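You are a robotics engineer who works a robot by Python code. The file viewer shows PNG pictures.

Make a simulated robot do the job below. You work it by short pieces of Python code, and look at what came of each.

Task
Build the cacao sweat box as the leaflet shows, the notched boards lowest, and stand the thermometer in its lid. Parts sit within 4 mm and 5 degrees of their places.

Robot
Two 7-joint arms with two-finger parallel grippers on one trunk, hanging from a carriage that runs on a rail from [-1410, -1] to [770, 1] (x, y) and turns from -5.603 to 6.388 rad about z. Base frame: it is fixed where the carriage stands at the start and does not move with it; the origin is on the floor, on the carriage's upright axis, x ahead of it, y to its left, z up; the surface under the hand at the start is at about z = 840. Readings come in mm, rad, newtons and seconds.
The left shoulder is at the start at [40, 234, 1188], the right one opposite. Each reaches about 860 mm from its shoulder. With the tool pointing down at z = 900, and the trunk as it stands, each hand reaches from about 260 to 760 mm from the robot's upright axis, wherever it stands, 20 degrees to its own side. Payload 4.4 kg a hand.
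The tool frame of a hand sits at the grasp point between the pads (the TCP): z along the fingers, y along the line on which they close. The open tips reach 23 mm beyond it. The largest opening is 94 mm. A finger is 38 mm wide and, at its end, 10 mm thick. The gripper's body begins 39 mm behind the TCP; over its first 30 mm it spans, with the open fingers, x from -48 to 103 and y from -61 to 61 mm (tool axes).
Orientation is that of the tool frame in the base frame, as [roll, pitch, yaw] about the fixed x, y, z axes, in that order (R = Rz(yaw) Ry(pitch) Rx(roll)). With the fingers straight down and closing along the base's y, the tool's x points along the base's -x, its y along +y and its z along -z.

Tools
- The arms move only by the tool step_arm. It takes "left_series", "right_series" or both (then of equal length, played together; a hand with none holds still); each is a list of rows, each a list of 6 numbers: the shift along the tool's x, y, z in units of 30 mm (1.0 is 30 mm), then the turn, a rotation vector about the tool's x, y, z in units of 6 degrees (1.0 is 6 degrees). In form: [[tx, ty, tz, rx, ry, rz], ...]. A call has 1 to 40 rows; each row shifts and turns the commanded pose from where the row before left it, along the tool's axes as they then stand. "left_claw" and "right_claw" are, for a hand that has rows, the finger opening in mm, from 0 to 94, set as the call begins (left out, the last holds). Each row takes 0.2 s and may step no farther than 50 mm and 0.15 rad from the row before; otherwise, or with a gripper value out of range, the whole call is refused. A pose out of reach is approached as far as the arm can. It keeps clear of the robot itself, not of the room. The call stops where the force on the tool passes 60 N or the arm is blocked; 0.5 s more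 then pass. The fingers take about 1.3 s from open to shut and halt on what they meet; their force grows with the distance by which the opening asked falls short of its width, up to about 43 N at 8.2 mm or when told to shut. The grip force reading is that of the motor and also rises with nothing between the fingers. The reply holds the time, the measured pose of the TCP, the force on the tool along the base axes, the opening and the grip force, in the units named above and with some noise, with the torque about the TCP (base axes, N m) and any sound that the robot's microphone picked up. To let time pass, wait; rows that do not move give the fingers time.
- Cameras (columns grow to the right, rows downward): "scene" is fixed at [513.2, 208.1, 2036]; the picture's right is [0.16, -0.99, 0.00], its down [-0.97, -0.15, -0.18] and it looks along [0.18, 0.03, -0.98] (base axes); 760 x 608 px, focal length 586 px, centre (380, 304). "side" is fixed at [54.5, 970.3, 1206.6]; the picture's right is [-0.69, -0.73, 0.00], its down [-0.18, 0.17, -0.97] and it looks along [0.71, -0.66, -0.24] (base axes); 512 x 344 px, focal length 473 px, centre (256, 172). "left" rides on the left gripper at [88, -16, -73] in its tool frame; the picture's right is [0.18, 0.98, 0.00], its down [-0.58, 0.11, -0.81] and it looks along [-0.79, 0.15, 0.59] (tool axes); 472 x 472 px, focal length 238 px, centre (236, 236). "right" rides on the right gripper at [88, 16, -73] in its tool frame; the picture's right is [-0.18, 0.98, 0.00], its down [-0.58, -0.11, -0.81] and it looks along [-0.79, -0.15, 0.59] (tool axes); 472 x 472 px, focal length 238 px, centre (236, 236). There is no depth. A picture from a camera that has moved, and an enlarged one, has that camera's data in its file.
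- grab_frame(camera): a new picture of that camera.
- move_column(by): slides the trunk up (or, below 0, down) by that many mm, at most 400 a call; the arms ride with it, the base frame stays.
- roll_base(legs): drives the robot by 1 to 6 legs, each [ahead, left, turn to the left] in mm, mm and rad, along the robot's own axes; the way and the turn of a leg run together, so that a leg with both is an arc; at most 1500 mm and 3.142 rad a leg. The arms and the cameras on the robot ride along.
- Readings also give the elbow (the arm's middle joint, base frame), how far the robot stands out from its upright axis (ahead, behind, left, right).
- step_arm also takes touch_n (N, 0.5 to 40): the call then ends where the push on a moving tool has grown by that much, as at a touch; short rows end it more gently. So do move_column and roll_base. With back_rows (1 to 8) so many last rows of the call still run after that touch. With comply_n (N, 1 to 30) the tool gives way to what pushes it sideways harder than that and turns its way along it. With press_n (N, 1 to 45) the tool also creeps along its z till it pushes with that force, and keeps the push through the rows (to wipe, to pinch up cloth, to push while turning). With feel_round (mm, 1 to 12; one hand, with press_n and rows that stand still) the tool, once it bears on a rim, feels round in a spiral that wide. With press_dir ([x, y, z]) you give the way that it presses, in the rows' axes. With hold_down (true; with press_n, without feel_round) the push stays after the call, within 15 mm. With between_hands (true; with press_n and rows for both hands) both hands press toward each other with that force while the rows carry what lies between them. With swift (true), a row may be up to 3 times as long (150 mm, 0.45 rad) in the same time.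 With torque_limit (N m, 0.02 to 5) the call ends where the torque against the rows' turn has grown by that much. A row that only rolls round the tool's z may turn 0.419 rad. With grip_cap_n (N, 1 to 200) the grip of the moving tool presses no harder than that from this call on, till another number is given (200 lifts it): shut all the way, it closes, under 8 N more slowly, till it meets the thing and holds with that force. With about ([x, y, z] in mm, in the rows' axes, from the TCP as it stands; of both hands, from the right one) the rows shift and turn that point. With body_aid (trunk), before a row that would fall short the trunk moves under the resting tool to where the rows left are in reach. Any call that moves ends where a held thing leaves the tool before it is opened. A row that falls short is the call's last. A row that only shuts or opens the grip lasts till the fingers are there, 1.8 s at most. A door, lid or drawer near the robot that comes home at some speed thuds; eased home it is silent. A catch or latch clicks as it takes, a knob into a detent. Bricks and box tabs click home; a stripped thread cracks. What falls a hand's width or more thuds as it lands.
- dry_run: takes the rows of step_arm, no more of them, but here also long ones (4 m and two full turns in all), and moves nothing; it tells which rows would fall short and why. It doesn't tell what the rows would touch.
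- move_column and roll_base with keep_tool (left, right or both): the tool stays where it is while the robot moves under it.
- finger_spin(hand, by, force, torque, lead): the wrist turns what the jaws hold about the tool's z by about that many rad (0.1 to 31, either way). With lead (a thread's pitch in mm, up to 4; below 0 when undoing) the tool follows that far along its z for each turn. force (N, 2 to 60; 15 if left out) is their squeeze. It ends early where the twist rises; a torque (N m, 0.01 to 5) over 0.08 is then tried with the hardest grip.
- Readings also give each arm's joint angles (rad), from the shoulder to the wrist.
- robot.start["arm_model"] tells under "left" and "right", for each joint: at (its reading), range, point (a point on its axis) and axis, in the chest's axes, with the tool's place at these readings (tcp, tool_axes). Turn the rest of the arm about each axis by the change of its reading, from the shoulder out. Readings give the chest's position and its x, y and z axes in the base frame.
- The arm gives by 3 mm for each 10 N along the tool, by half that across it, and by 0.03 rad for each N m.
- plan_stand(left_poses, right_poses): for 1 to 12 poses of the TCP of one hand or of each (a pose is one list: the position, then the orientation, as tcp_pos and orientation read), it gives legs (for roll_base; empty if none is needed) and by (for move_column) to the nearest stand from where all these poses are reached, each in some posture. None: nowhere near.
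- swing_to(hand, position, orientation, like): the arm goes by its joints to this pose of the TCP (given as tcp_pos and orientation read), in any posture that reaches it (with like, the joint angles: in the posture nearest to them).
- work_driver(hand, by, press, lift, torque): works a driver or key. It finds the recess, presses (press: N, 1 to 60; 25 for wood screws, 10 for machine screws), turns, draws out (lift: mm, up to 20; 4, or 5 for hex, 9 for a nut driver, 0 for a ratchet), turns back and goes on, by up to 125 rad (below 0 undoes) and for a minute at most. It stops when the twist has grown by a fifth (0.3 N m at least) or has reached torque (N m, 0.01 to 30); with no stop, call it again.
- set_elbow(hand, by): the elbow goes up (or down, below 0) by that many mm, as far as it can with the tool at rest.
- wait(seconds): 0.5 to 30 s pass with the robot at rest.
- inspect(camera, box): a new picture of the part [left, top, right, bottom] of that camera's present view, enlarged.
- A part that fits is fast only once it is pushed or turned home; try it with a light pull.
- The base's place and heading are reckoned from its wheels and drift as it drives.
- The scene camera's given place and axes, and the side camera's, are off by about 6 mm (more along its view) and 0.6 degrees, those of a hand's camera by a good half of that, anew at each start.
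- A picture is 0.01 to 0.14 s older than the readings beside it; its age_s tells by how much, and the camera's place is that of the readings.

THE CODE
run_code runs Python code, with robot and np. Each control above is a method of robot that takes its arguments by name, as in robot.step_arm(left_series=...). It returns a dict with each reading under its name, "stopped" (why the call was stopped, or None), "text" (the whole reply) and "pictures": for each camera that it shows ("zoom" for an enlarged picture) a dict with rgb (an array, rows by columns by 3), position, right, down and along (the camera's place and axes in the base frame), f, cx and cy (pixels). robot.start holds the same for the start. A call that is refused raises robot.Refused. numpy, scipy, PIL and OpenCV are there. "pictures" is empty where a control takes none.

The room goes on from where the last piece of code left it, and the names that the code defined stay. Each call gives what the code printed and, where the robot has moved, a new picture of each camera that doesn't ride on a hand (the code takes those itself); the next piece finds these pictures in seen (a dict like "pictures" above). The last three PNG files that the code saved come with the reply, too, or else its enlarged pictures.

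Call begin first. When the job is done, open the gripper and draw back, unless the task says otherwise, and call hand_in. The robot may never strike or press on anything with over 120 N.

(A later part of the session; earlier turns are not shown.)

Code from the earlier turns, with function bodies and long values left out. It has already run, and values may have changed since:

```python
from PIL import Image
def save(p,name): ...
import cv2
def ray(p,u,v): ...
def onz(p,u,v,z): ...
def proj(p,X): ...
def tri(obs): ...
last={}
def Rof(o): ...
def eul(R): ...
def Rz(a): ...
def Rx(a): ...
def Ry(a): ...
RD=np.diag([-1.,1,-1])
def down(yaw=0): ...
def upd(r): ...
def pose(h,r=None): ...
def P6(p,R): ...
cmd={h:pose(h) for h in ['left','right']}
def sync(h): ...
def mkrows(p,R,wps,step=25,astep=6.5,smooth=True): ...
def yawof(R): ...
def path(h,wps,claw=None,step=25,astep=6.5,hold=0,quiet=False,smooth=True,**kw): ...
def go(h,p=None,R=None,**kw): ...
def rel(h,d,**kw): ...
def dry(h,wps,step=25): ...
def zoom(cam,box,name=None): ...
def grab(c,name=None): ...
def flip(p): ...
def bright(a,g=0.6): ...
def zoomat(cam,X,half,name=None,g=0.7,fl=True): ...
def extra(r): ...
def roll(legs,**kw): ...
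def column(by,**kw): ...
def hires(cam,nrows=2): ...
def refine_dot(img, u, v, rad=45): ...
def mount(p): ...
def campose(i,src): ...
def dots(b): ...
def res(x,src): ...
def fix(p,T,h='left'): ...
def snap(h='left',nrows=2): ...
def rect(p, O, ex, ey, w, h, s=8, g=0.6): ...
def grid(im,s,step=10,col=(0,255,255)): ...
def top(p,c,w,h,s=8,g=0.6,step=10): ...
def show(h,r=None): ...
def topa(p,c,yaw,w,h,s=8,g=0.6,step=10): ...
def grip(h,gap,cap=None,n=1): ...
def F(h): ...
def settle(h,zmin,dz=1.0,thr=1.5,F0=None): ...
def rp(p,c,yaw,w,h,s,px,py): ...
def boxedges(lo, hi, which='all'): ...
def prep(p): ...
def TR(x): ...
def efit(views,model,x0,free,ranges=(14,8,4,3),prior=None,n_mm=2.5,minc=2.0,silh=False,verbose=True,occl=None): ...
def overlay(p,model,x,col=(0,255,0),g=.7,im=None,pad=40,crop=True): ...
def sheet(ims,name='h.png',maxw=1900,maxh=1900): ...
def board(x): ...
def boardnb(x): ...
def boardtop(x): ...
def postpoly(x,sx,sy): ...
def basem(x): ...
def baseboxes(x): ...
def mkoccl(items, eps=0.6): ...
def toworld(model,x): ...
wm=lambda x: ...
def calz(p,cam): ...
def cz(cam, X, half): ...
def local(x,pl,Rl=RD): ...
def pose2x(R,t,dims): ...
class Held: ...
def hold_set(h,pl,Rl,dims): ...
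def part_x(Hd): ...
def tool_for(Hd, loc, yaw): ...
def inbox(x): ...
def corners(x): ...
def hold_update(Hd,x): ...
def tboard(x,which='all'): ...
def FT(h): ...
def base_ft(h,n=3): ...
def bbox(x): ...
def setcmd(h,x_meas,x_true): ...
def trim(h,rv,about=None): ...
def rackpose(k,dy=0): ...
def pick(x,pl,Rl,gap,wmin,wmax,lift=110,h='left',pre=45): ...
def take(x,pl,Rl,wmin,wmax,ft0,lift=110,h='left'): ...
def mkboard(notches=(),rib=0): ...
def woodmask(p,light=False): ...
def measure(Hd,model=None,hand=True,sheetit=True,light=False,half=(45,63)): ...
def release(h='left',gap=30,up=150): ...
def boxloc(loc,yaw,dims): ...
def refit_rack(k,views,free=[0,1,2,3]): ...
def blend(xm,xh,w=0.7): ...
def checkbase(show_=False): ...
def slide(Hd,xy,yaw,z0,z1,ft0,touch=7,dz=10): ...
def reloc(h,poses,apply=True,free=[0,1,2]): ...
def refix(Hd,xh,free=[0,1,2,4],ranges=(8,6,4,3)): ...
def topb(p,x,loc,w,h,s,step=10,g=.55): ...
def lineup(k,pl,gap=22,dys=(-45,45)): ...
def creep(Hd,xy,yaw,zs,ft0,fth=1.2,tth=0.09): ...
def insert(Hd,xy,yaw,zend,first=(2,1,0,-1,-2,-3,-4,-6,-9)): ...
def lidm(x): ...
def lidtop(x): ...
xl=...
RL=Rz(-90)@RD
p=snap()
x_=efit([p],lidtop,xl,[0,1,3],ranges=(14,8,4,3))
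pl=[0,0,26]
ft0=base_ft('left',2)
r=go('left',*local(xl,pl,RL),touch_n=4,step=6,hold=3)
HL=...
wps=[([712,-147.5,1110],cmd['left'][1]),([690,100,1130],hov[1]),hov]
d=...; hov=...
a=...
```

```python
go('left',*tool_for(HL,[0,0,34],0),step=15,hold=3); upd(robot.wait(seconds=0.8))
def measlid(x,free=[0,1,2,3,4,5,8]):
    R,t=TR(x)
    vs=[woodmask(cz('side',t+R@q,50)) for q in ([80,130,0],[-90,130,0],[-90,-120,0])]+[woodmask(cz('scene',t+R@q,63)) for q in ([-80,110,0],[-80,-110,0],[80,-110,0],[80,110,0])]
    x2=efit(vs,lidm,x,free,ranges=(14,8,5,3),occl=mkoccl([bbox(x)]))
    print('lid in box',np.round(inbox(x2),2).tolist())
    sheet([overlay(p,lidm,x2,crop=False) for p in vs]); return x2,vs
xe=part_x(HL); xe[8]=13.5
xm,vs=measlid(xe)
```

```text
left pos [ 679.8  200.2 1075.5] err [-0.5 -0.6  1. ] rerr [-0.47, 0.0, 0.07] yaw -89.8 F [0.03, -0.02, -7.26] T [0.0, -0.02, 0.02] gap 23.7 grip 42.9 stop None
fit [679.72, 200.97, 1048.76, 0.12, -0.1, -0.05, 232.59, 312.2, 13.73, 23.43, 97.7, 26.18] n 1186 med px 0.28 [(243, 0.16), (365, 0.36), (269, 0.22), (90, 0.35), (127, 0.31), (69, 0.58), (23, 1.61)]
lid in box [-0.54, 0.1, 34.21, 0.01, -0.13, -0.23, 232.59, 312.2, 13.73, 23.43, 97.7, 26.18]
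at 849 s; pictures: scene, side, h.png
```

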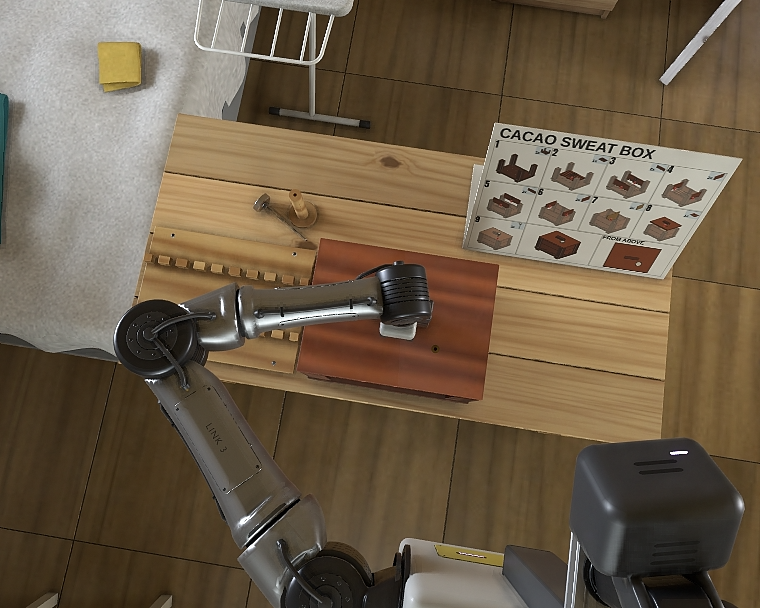

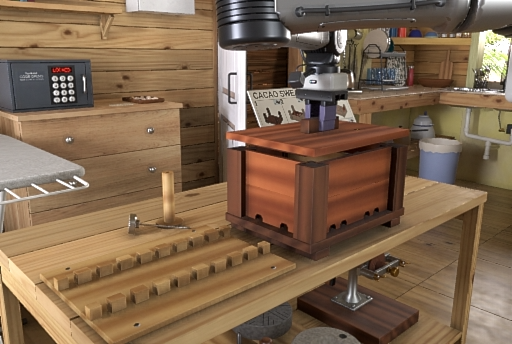

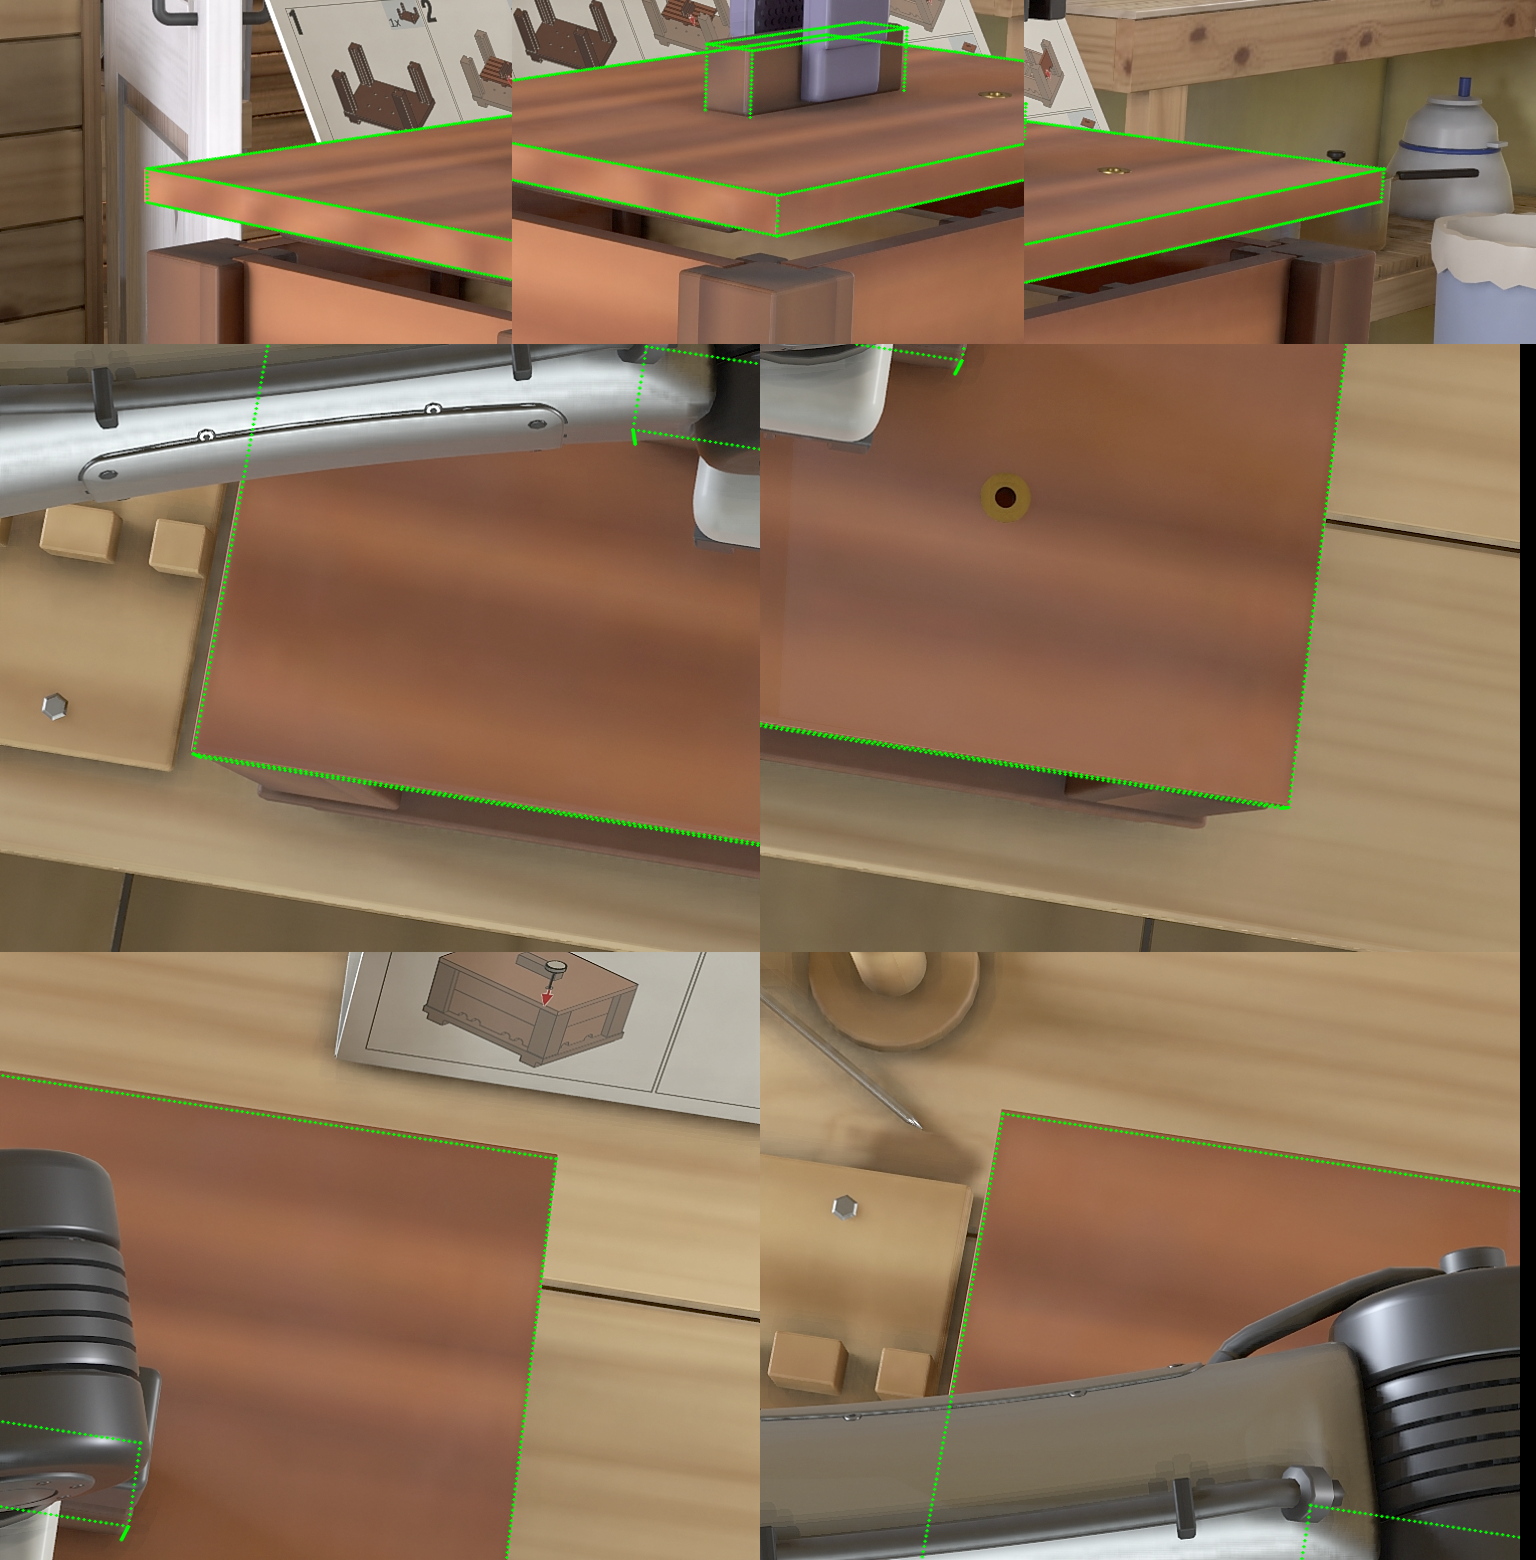

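```python
xq=xm.copy(); xq[0]+=0.5; HL.dims=xq[6:12].copy(); hold_update(HL,xq)
xy=[0,0]
go('left',*tool_for(HL,[0,0,HL.dims[2]+14],0),hold=2)
ft0=base_ft('left'); HL.ft0=ft0
zc=creep(HL,xy,0,[12,11,10,9,8,7,5,3,2,1,0,-1,-2,-3],ft0,fth=2.0,tth=0.25); print(zc)
a=cz('side',[680,200,1000],110); sheet([bright(a['rgb'],.7)])
```

```text
left pos [ 680.8  201.2 1070.5] err [0.4 0.6 2.4] rerr [-0.3, -0.01, 0.03] yaw -89.9 F [-0.14, 0.21, -7.08] T [0.02, 0.02, 0.0] gap 23.7 grip 43.1 stop None
  zb 12.0 [-0.3, -0.1, 0.1] [0.01, 0.07, -0.02]
  zb 11.0 [-0.2, -0.2, -0.0] [0.01, 0.04, -0.01]
  zb 10.0 [-0.3, -0.0, -0.2] [0.0, 0.02, 0.01]
  zb 9.0 [-0.2, -0.4, 0.1] [-0.01, 0.04, -0.01]
  zb 8.0 [-0.4, -0.0, -0.2] [0.02, 0.04, 0.03]
  zb 7.0 [-0.0, 0.2, -0.1] [0.04, 0.05, 0.03]
  zb 5.0 [-0.1, -0.2, 0.1] [0.0, 0.03, 0.02]
  zb 3.0 [0.0, -0.3, 0.1] [-0.01, 0.02, 0.05]
  zb 2.0 [0.1, -0.4, 0.2] [-0.01, 0.05, 0.02]
  zb 1.0 [-0.1, -0.2, -0.1] [-0.03, 0.0, 0.03]
  zb 0.0 [-0.3, 0.1, 0.5] [-0.08, -0.04, 0.0]
  zb -1.0 [0.1, 0.1, 3.2] [-0.1, 0.01, 0.01]
-1
at 865 s; pictures: scene, side, h.png
```

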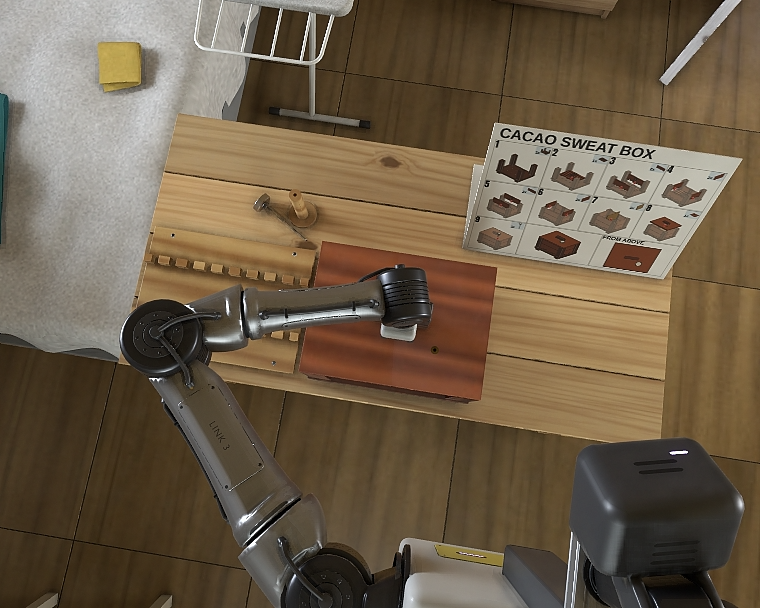

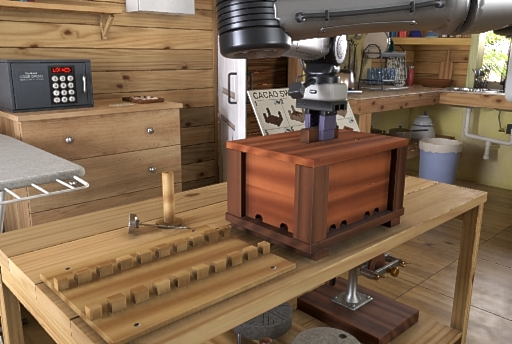

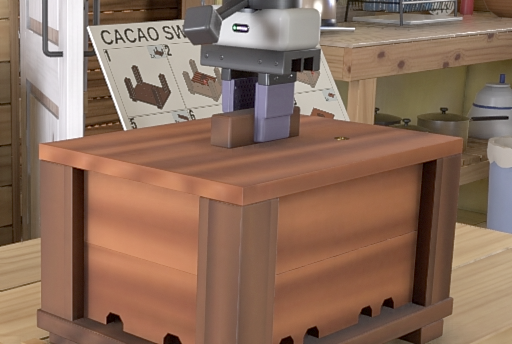

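```python
zc=creep(HL,xy,0,[-2,-2.7],HL.ft0,fth=6.5,tth=0.6)
release(gap=50,up=90)
go('left',[640,130,1150],down(0)@Ry(10),claw=94,hold=2); h1=snap()
go('left',[640,170,1130],down(-90)@Ry(10),hold=2); h2=snap()
go('left',[690,450,1140],down(-30))
xe=boxloc([0,0,13.7],0,xm[6:12])
xL,vs=measlid(xe)
RL_,tL=TR(xL); hole=tL+RL_@[-44.5,-68,0]
sh=cz('scene',hole,63)
Image.fromarray(np.hstack([topa(p,hole,0,30,30,16,step=2) for p in(h1,h2,sh)])).save('h2.png'); print(hole)
```

```text
zb -2.0 [-0.4, 0.1, 7.0] [-0.1, 0.02, 0.0]
left pos [ 680.6  199.4 1056.7] err [ 0.2 -1.3  4.6] rerr [-0.47, -0.14, -0.03] yaw -89.9 F [0.0, 0.07, -0.24] T [-0.01, 0.0, 0.0] gap 49.7 grip 0.0 stop None
left pos [ 680.4  200.9 1093.1] err [0.  0.2 1. ] rerr [-0.47, -0.14, -0.03] yaw -89.9 F [-0.5, -0.1, 0.2] T [0.02, 0.0, 0.01] gap 49.7 grip 0.0 stop None
left pos [ 680.4  200.8 1145. ] err [0.  0.1 2.9] rerr [-0.41, -0.19, -0.03] yaw -89.9 F [-0.7, -0.5, -0.1] T [-0.01, 0.0, 0.02] gap 49.7 grip 0.1 stop None
left pos [ 641.   130.  1153.3] err [1.  0.  3.3] rerr [-0.32, 0.08, 0.32] yaw 0.3 F [-0.39, -0.07, -0.18] T [-0.01, -0.01, 0.01] gap 93.7 grip 0.1 stop None
left pos [ 641.1  169.7 1132.8] err [ 1.1 -0.3  2.8] rerr [-0.26, 0.32, 0.24] yaw -89.8 F [0.05, -0.11, -0.26] T [0.0, -0.02, 0.0] gap 93.7 grip 0.0 stop None
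left pos [ 690.   449.3 1140.2] err [ 0.  -0.7  0.2] rerr [-0.46, 0.2, 0.17] yaw -29.8 F [0.0, 0.1, 0.1] T [0.02, 0.0, -0.01] gap 93.7 grip 0.2 stop None
fit [681.05, 200.01, 1028.66, 0.12, -0.09, 0.27, 232.59, 312.2, 13.7, 23.43, 97.7, 26.18] n 1267 med px 0.37 [(169, 0.32), (371, 0.41), (269, 0.28), (100, 1.44), (74, 0.2), (162, 0.34), (122, 0.48)]
lid in box [0.8, -0.93, 14.12, 0.01, -0.12, 0.09, 232.59, 312.2, 13.7, 23.43, 97.7, 26.18]
[ 636.7  131.9 1028.3]
at 884 s; pictures: scene, side, h.png, h2.png
```

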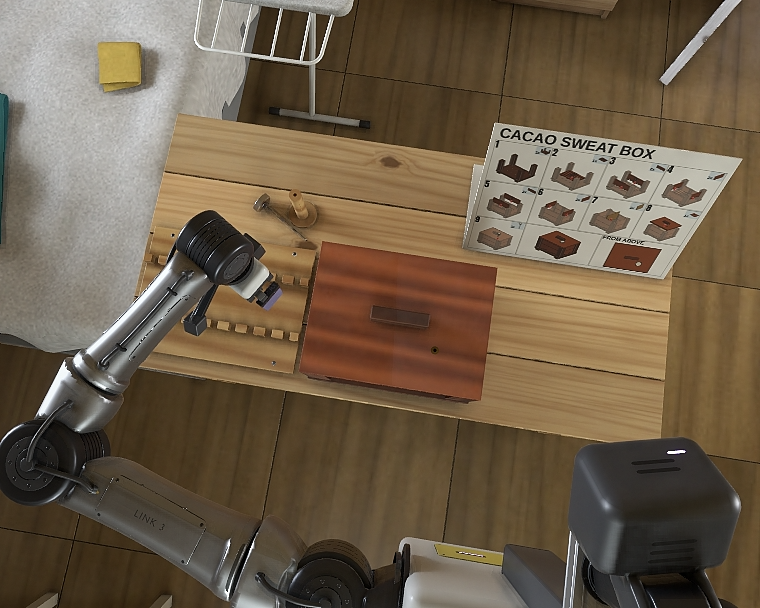

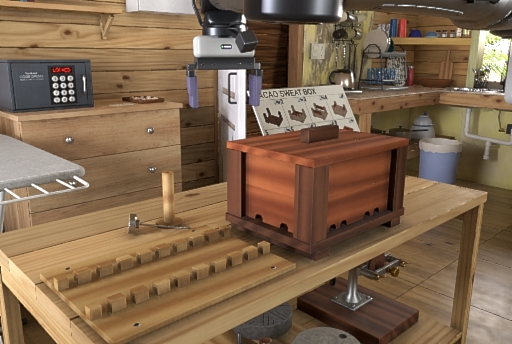

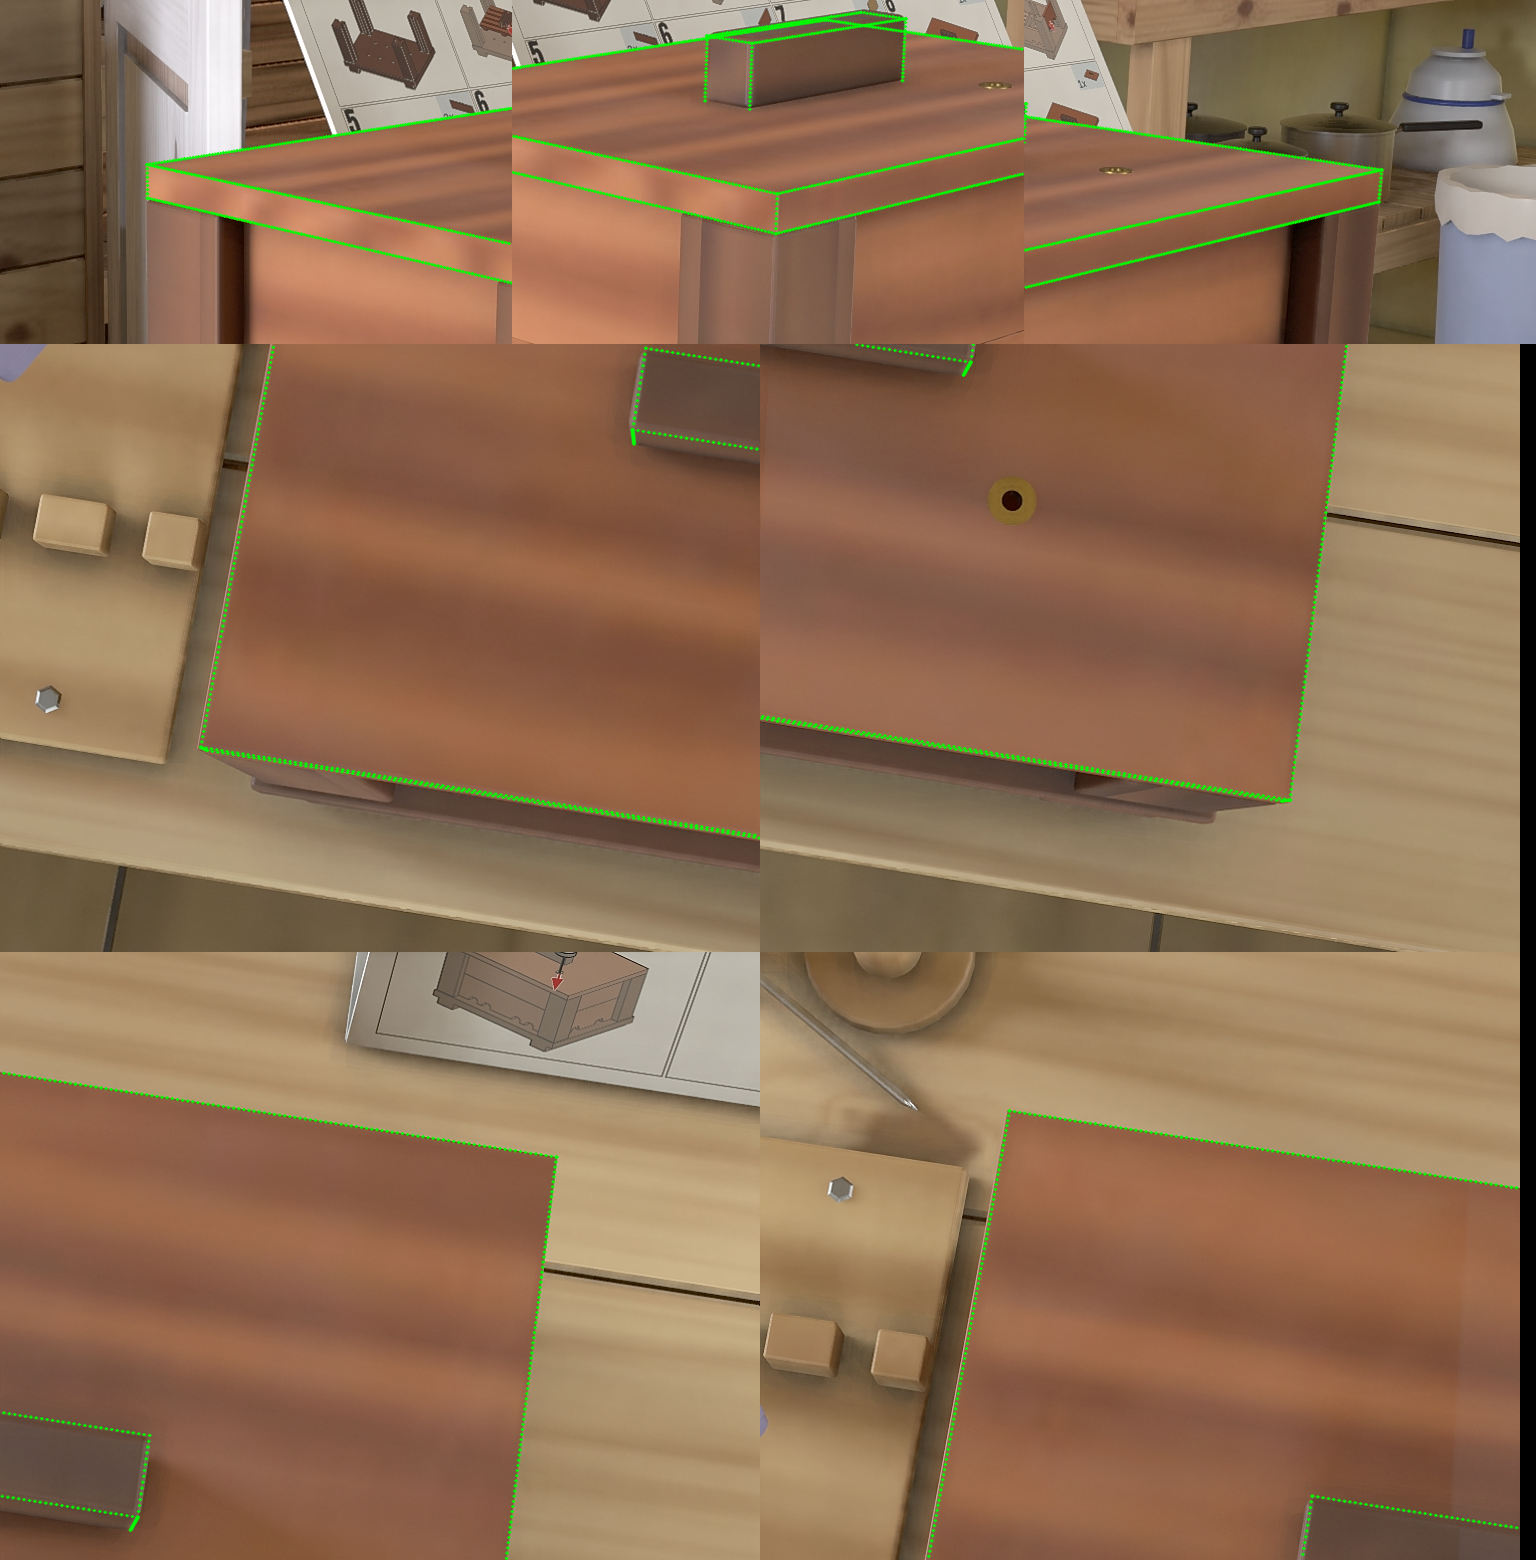

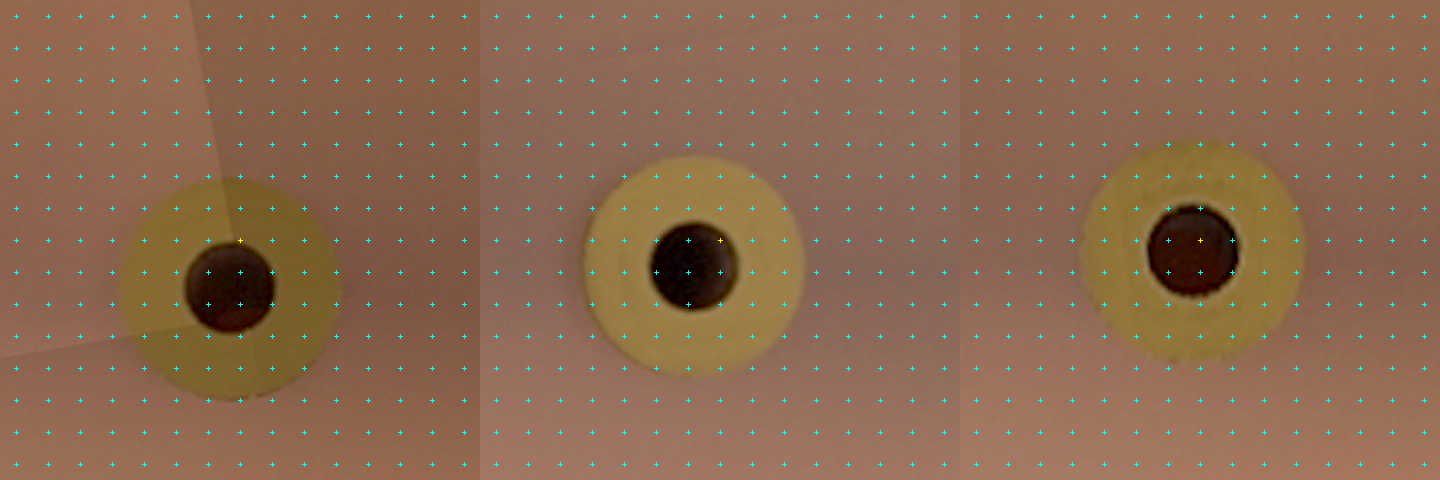

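```python
HOLE=np.array([636.1,132.3,1028.6])
go('left',[700,480,1140],down(-45))
r=roll([[135,0,0]])
wps=[([860,470,1040],down(-20)@Ry(10)),([890,540,1010],down(-75)@Ry(5)),([915,530,1010],down(-130)@Ry(5))]
d=dry('left',wps+[([920,540,960],down(-120)@Ry(-25)),([913,530,868],down(-120)@Ry(-25))])
TV=[]
if 'every row' in d['text']:
    for p_,R_ in wps:
        go('left',p_,R_,hold=2); TV.append(snap())
    def cropat(p,X,half,k=1):
        u,v=proj(p,X).astype(int); H,W=p['rgb'].shape[:2]; u0=int(np.clip(u-half,0,W-2*half)); v0=int(np.clip(v-half,0,max(0,H-2*half)))
        print('crop origin',u0,v0); im=bright(p['rgb'][v0:v0+2*half,u0:u0+2*half],.7)
        return cv2.resize(im,None,fx=k,fy=k,interpolation=cv2.INTER_CUBIC)
    sheet([cropat(p,[880,470,850],450) for p in TV])
```

```text
left pos [ 700.   479.8 1140. ] err [ 0.  -0.2  0. ] rerr [-0.59, 0.02, 0.5] yaw -44.5 F [-0.9, 0.0, 0.4] T [0.0, -0.02, 0.01] gap 93.7 grip 0.1 stop None
base [398.1, -1.5, -0.001] chest [396.8, -1.0, 1285.1] [1.0, -0.0001, -0.0003] stop None
left pos [ 835.9  479.3 1138.8] err [0. 0. 0.] rerr [0.0, 0.0, 0.0] yaw -44.9 F [-0.9, 1.1, 0.4] T [-0.04, 0.0, 0.01] gap 93.7 grip 0.1 stop None
right pos [ 697.5 -419.7 1289.4] err [0. 0. 0.] rerr [0.03, -0.0, -0.02] yaw -0.0 F [0.1, -0.4, 0.0] T [-0.04, 0.0, 0.02] gap 93.8 grip 0.0 stop None
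25 rows: every row is in reach
left pos [ 861.4  471.4 1041.4] err [1.4 1.4 1.4] rerr [-0.15, -0.16, -0.07] yaw -20.1 F [0.68, 0.13, -0.12] T [-0.01, -0.02, 0.0] gap 93.7 grip 0.1 stop None
left pos [ 890.2  541.4 1011.6] err [0.2 1.4 1.6] rerr [-0.16, 0.11, 0.04] yaw -75.0 F [-0.04, -0.24, -0.3] T [0.0, -0.01, -0.01] gap 93.7 grip 0.0 stop None
left pos [ 916.   531.2 1011.3] err [1.  1.2 1.3] rerr [0.01, 0.04, -0.04] yaw -130.0 F [0.43, 0.12, -0.09] T [-0.02, -0.02, -0.01] gap 93.7 grip 0.0 stop None
crop origin 487 43
crop origin 346 44
crop origin 485 44
at 897 s; pictures: scene, side, h.png
```

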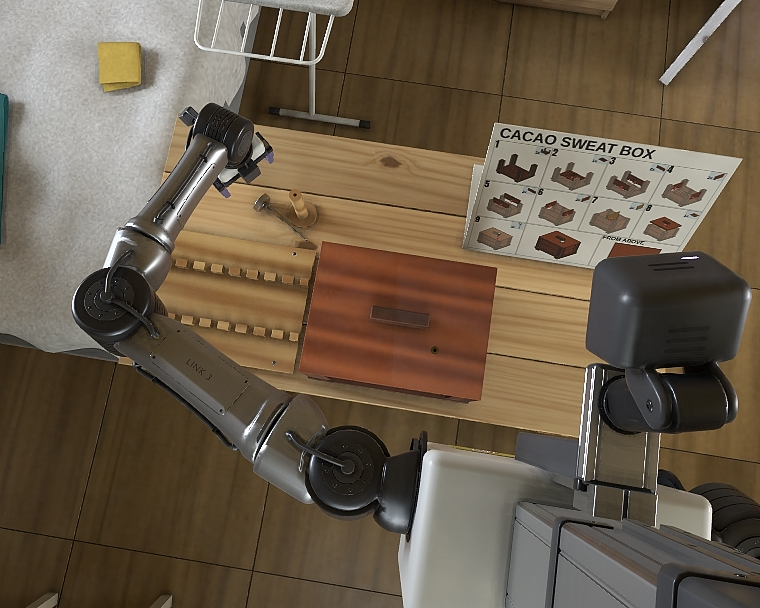

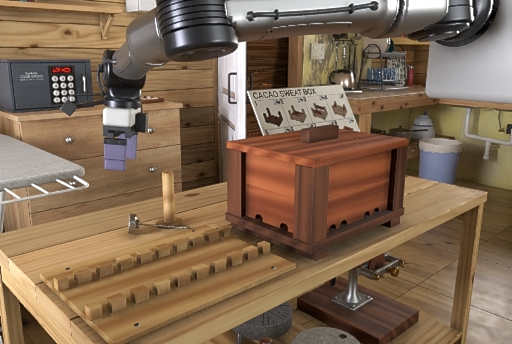

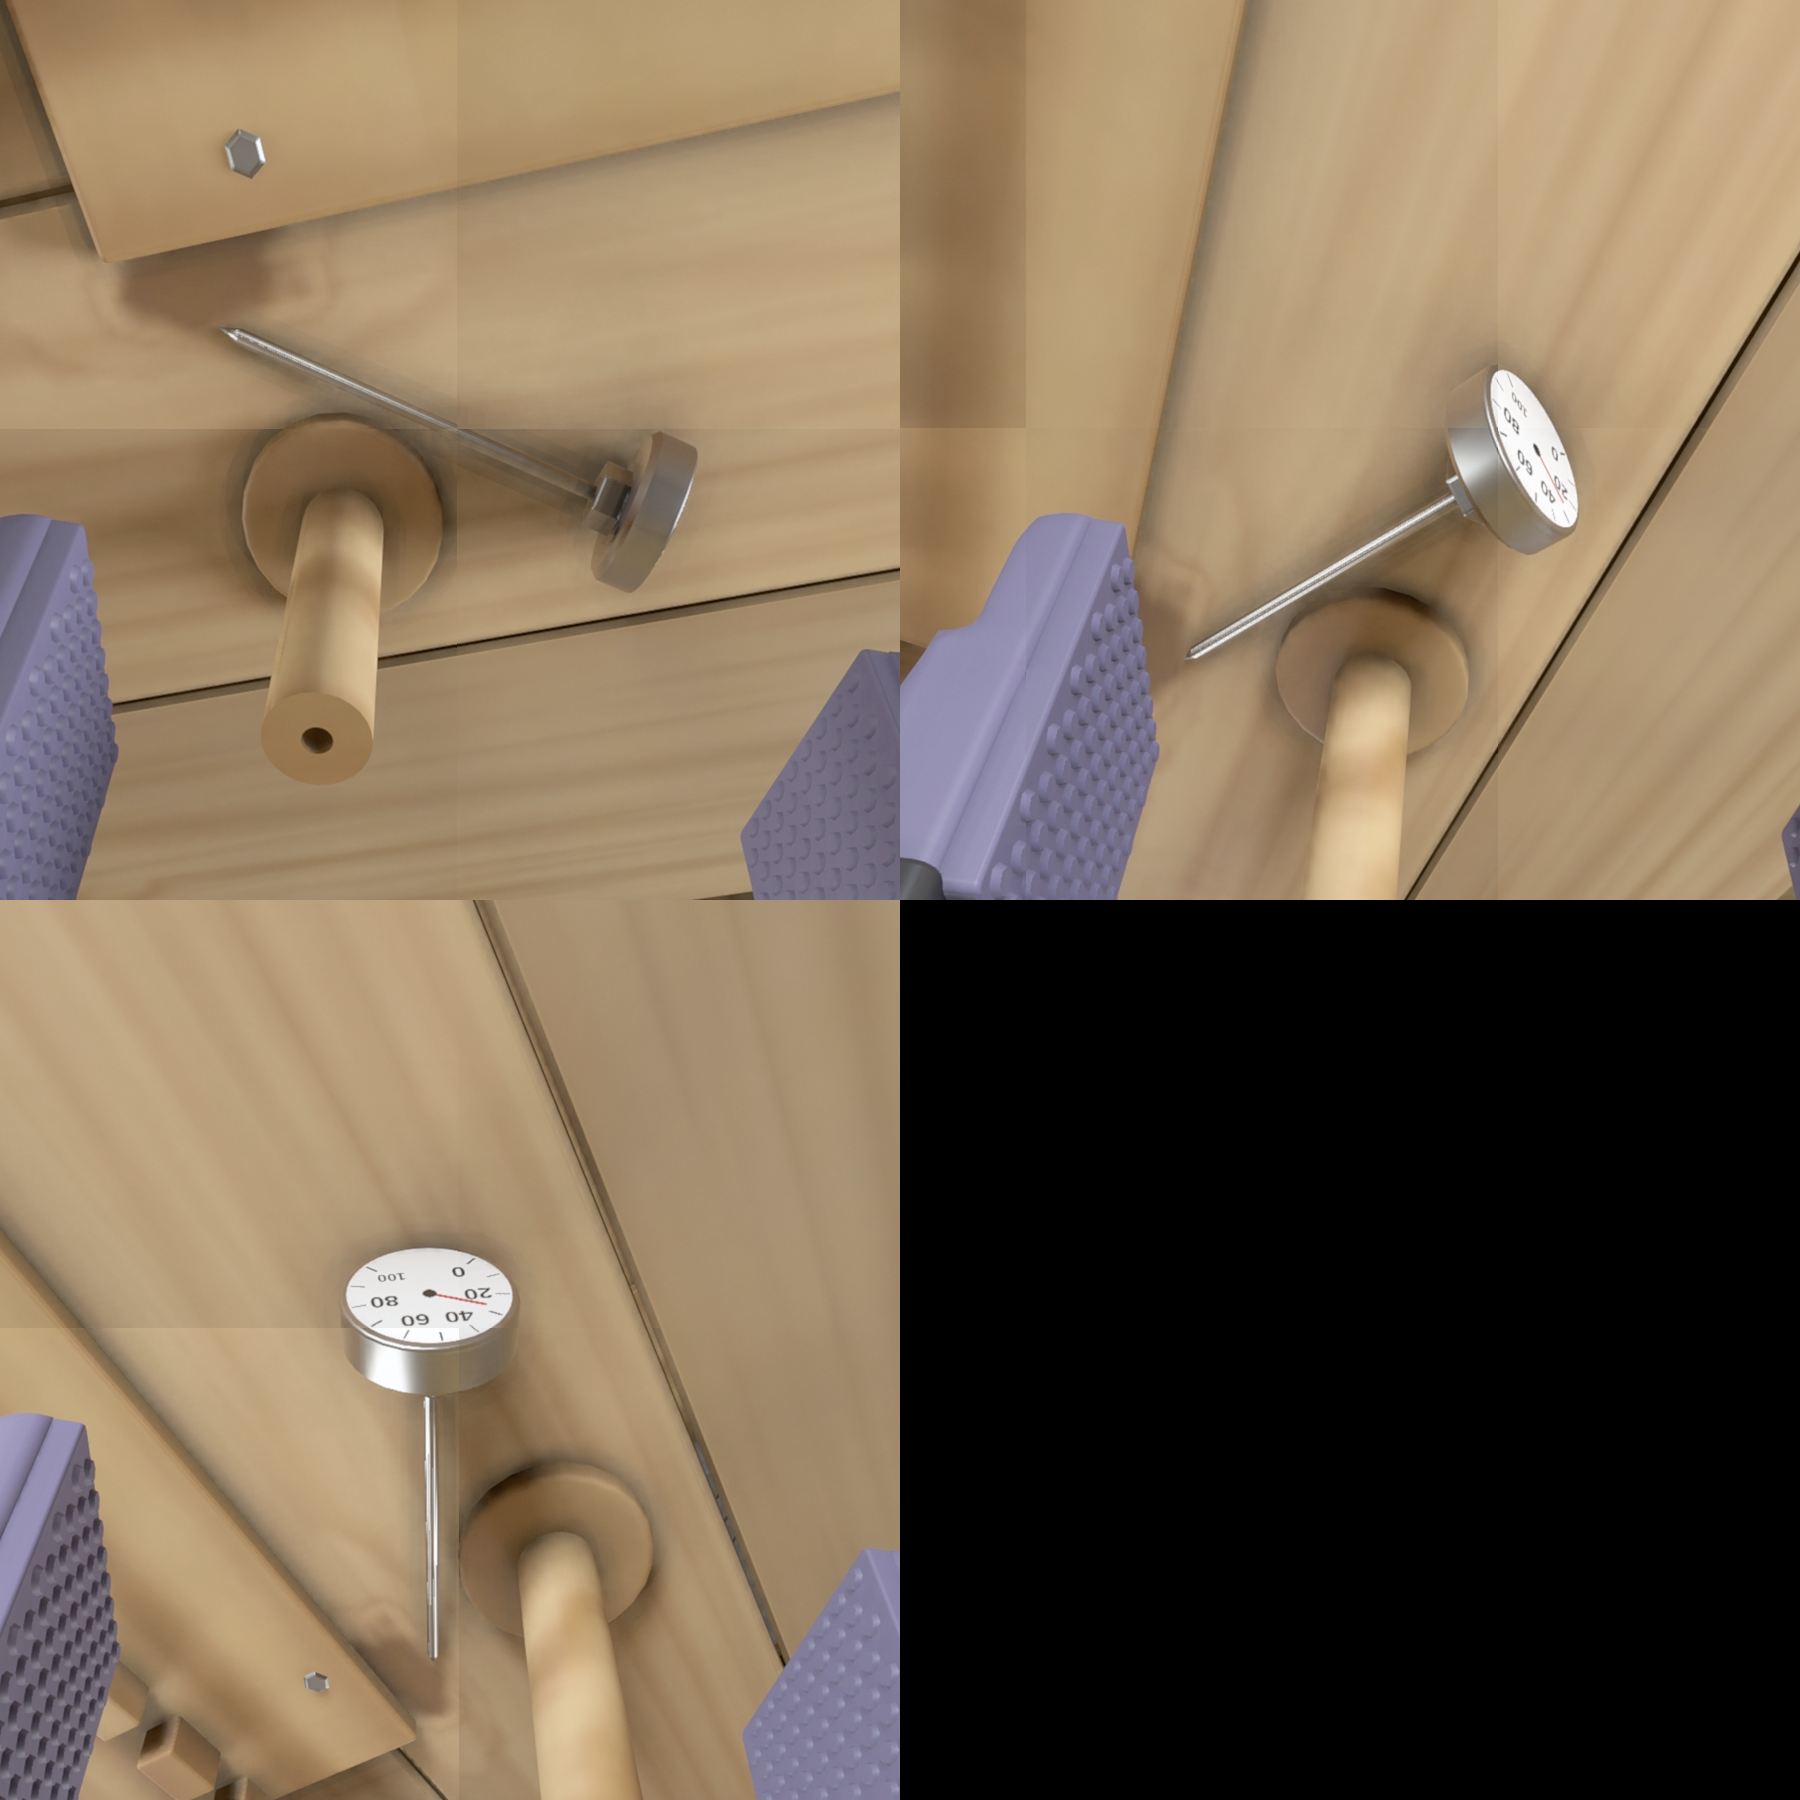

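```python
tip,e1=tri([(TV[0],709,371),(TV[1],631,703),(TV[2],918,808)])
face,e2=tri([(TV[1],983,494),(TV[2],914,437)])
stand,e3=tri([(TV[0],317+487,740+43),(calz(zoom('scene',[235,160,360,260]),'scene'),(295-235)*6.08,(194-160)*6.08)])
bolt,e4=tri([(TV[0],245+487,153+43),(TV[2],317+485,1682-900+44)])
s_=(tip-face); Lth=np.linalg.norm(s_); s_/=Lth
print(tip,e1,face,e2,Lth,np.round(s_,3).tolist(),np.degrees(np.arcsin(s_[2])),np.degrees(np.arctan2(s_[1],s_[0])),'stand',stand,e3,'bolt',bolt,e4)
def thpts(face,s,Rd=19,Td=13,Tn=8,L=None):
    L=L or Lth
    a=np.cross(s,[0.3,0.2,1]);a/=np.linalg.norm(a);b=np.cross(s,a); t=np.linspace(0,2*np.pi,70)[:,None]; C=np.cos(t)*a+np.sin(t)*b
    return np.vstack([face+Rd*C,face+s*Td+Rd*C,face+s*(Td+Tn)+8*C[::3],face+s*np.linspace(Td+Tn,L,30)[:,None]])
def drawpts(p,X,half,k=1,c=None,col=(0,255,0),g=.7):
    H,W=p['rgb'].shape[:2]; u,v=proj(p,X.mean(0) if c is None else c).astype(int); u0=int(np.clip(u-half,0,max(0,W-2*half))); v0=int(np.clip(v-half,0,max(0,H-2*half)))
    im=cv2.resize(bright(np.asarray(p['rgb'])[v0:v0+2*half,u0:u0+2*half],g),None,fx=k,fy=k,interpolation=cv2.INTER_CUBIC)
    for u,v in proj(p,X): cv2.circle(im,(int(((u-u0)*k-.5)*8),int(((v-v0)*k-.5)*8)),9,col,-1,cv2.LINE_AA,3)
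    return im
X=thpts(face,s_)
sd=cz('side',face+s_*50,43)
sheet([drawpts(p,X,150,2,face+s_*10) for p in TV]+[drawpts(sd,X,256,2)])
```

```text
[842.7 415.7 839.4] [0.44, 0.97, 0.62] [907.5 527.8 862.7] [0.07, 0.07] 131.60395909438338 [-0.492, -0.852, -0.177] -10.210509596089732 -120.02186701597104 stand [900.3 435.8 955.5] [2.5, 2.5] bolt [807.6 434.4 847.5] [0.15, 0.15]
at 897 s; pictures: h.png
```

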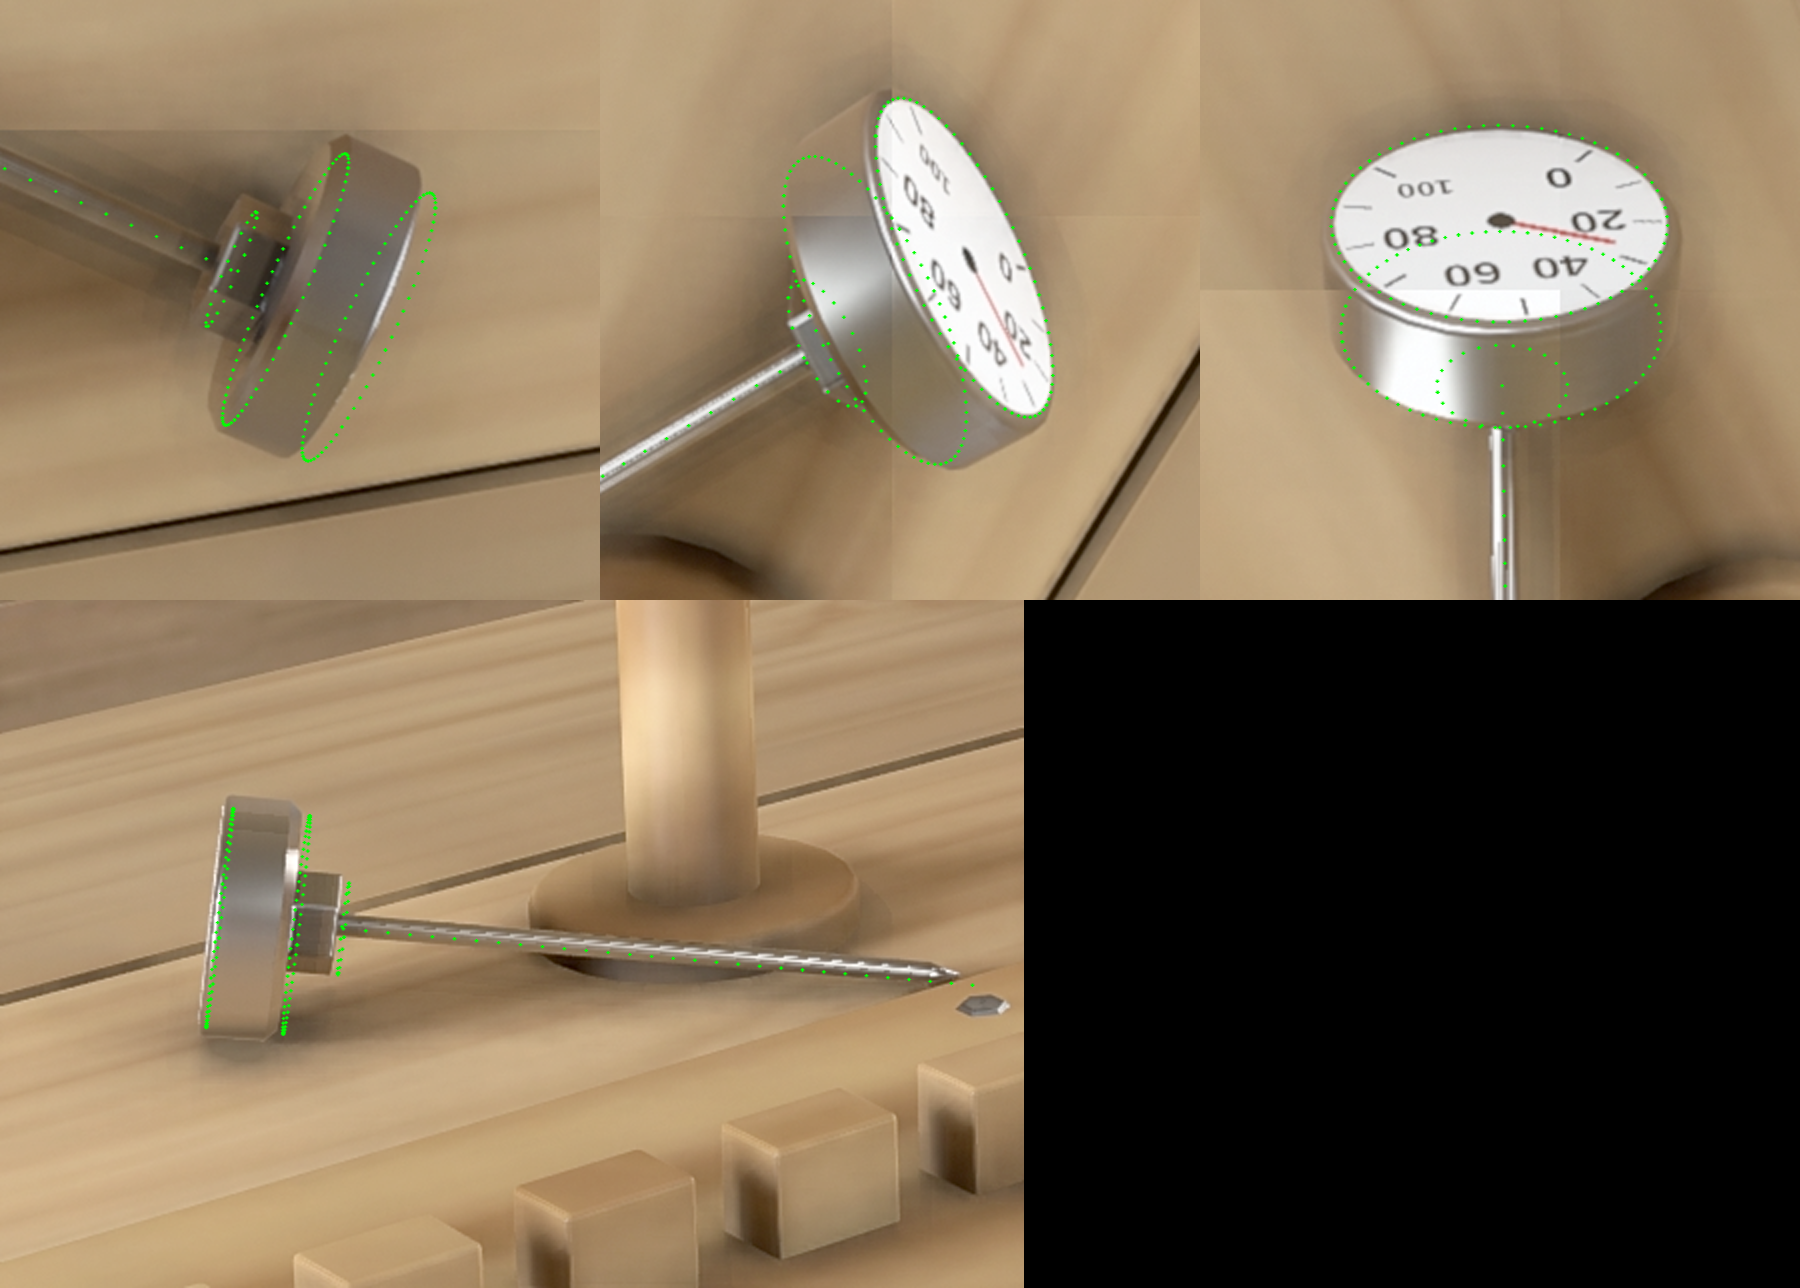

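```python
u0,v0=proj(TV[0],face+s_*10).astype(int)-150
face,e2=tri([(TV[1],983,494),(TV[2],914,437),(TV[0],u0+361/2,v0+319/2)]); print(face,e2)
s_=(tip-face); Lth=np.linalg.norm(s_); s_/=Lth; print(Lth,np.degrees(np.arcsin(s_[2])),np.degrees(np.arctan2(s_[1],s_[0])))
dc=face+s_*6.5
Rp=down(np.degrees(np.arctan2(s_[1],s_[0])))@Ry(-20)
DT=np.array([-10,0,16.])
tp=dc-Rp@DT; print(tp)
d=dry('left',[(tp+[0,0,100],Rp),(tp,Rp)])
if 'every row' in d['text']:
    path('left',[(tp+[0,0,110],Rp),(tp+[0,0,45],Rp)],claw=58,hold=3)
    p=snap('left',3); X=thpts(face,s_,20.7,13,7.5)
    sd=cz('side',dc+[0,0,25],43)
    sheet([drawpts(p,X,330,1.4,dc),drawpts(sd,X,256,1.8)])
print(last['left_joint angles'],last['left_elbow'])
```

```text
[907.3 527.4 861. ] [0.67, 0.18, 0.65]
130.78102675701774 -9.514284436017808 -120.01840484999954
[911.5 534.7 871.5]
7 rows: every row is in reach
left pos [913.1 535.9 919. ] err [1.6 1.2 2.5] rerr [0.37, -0.05, -0.16] yaw -120.2 F [-0.27, 0.46, -0.17] T [0.0, 0.01, 0.02] gap 57.8 grip 0.1 stop None
[1.155, 1.021, -1.55, 0.979, 1.869, -1.374, -2.229] [642.4, 539.9, 1196.5]
at 901 s; pictures: scene, side, h.png
```

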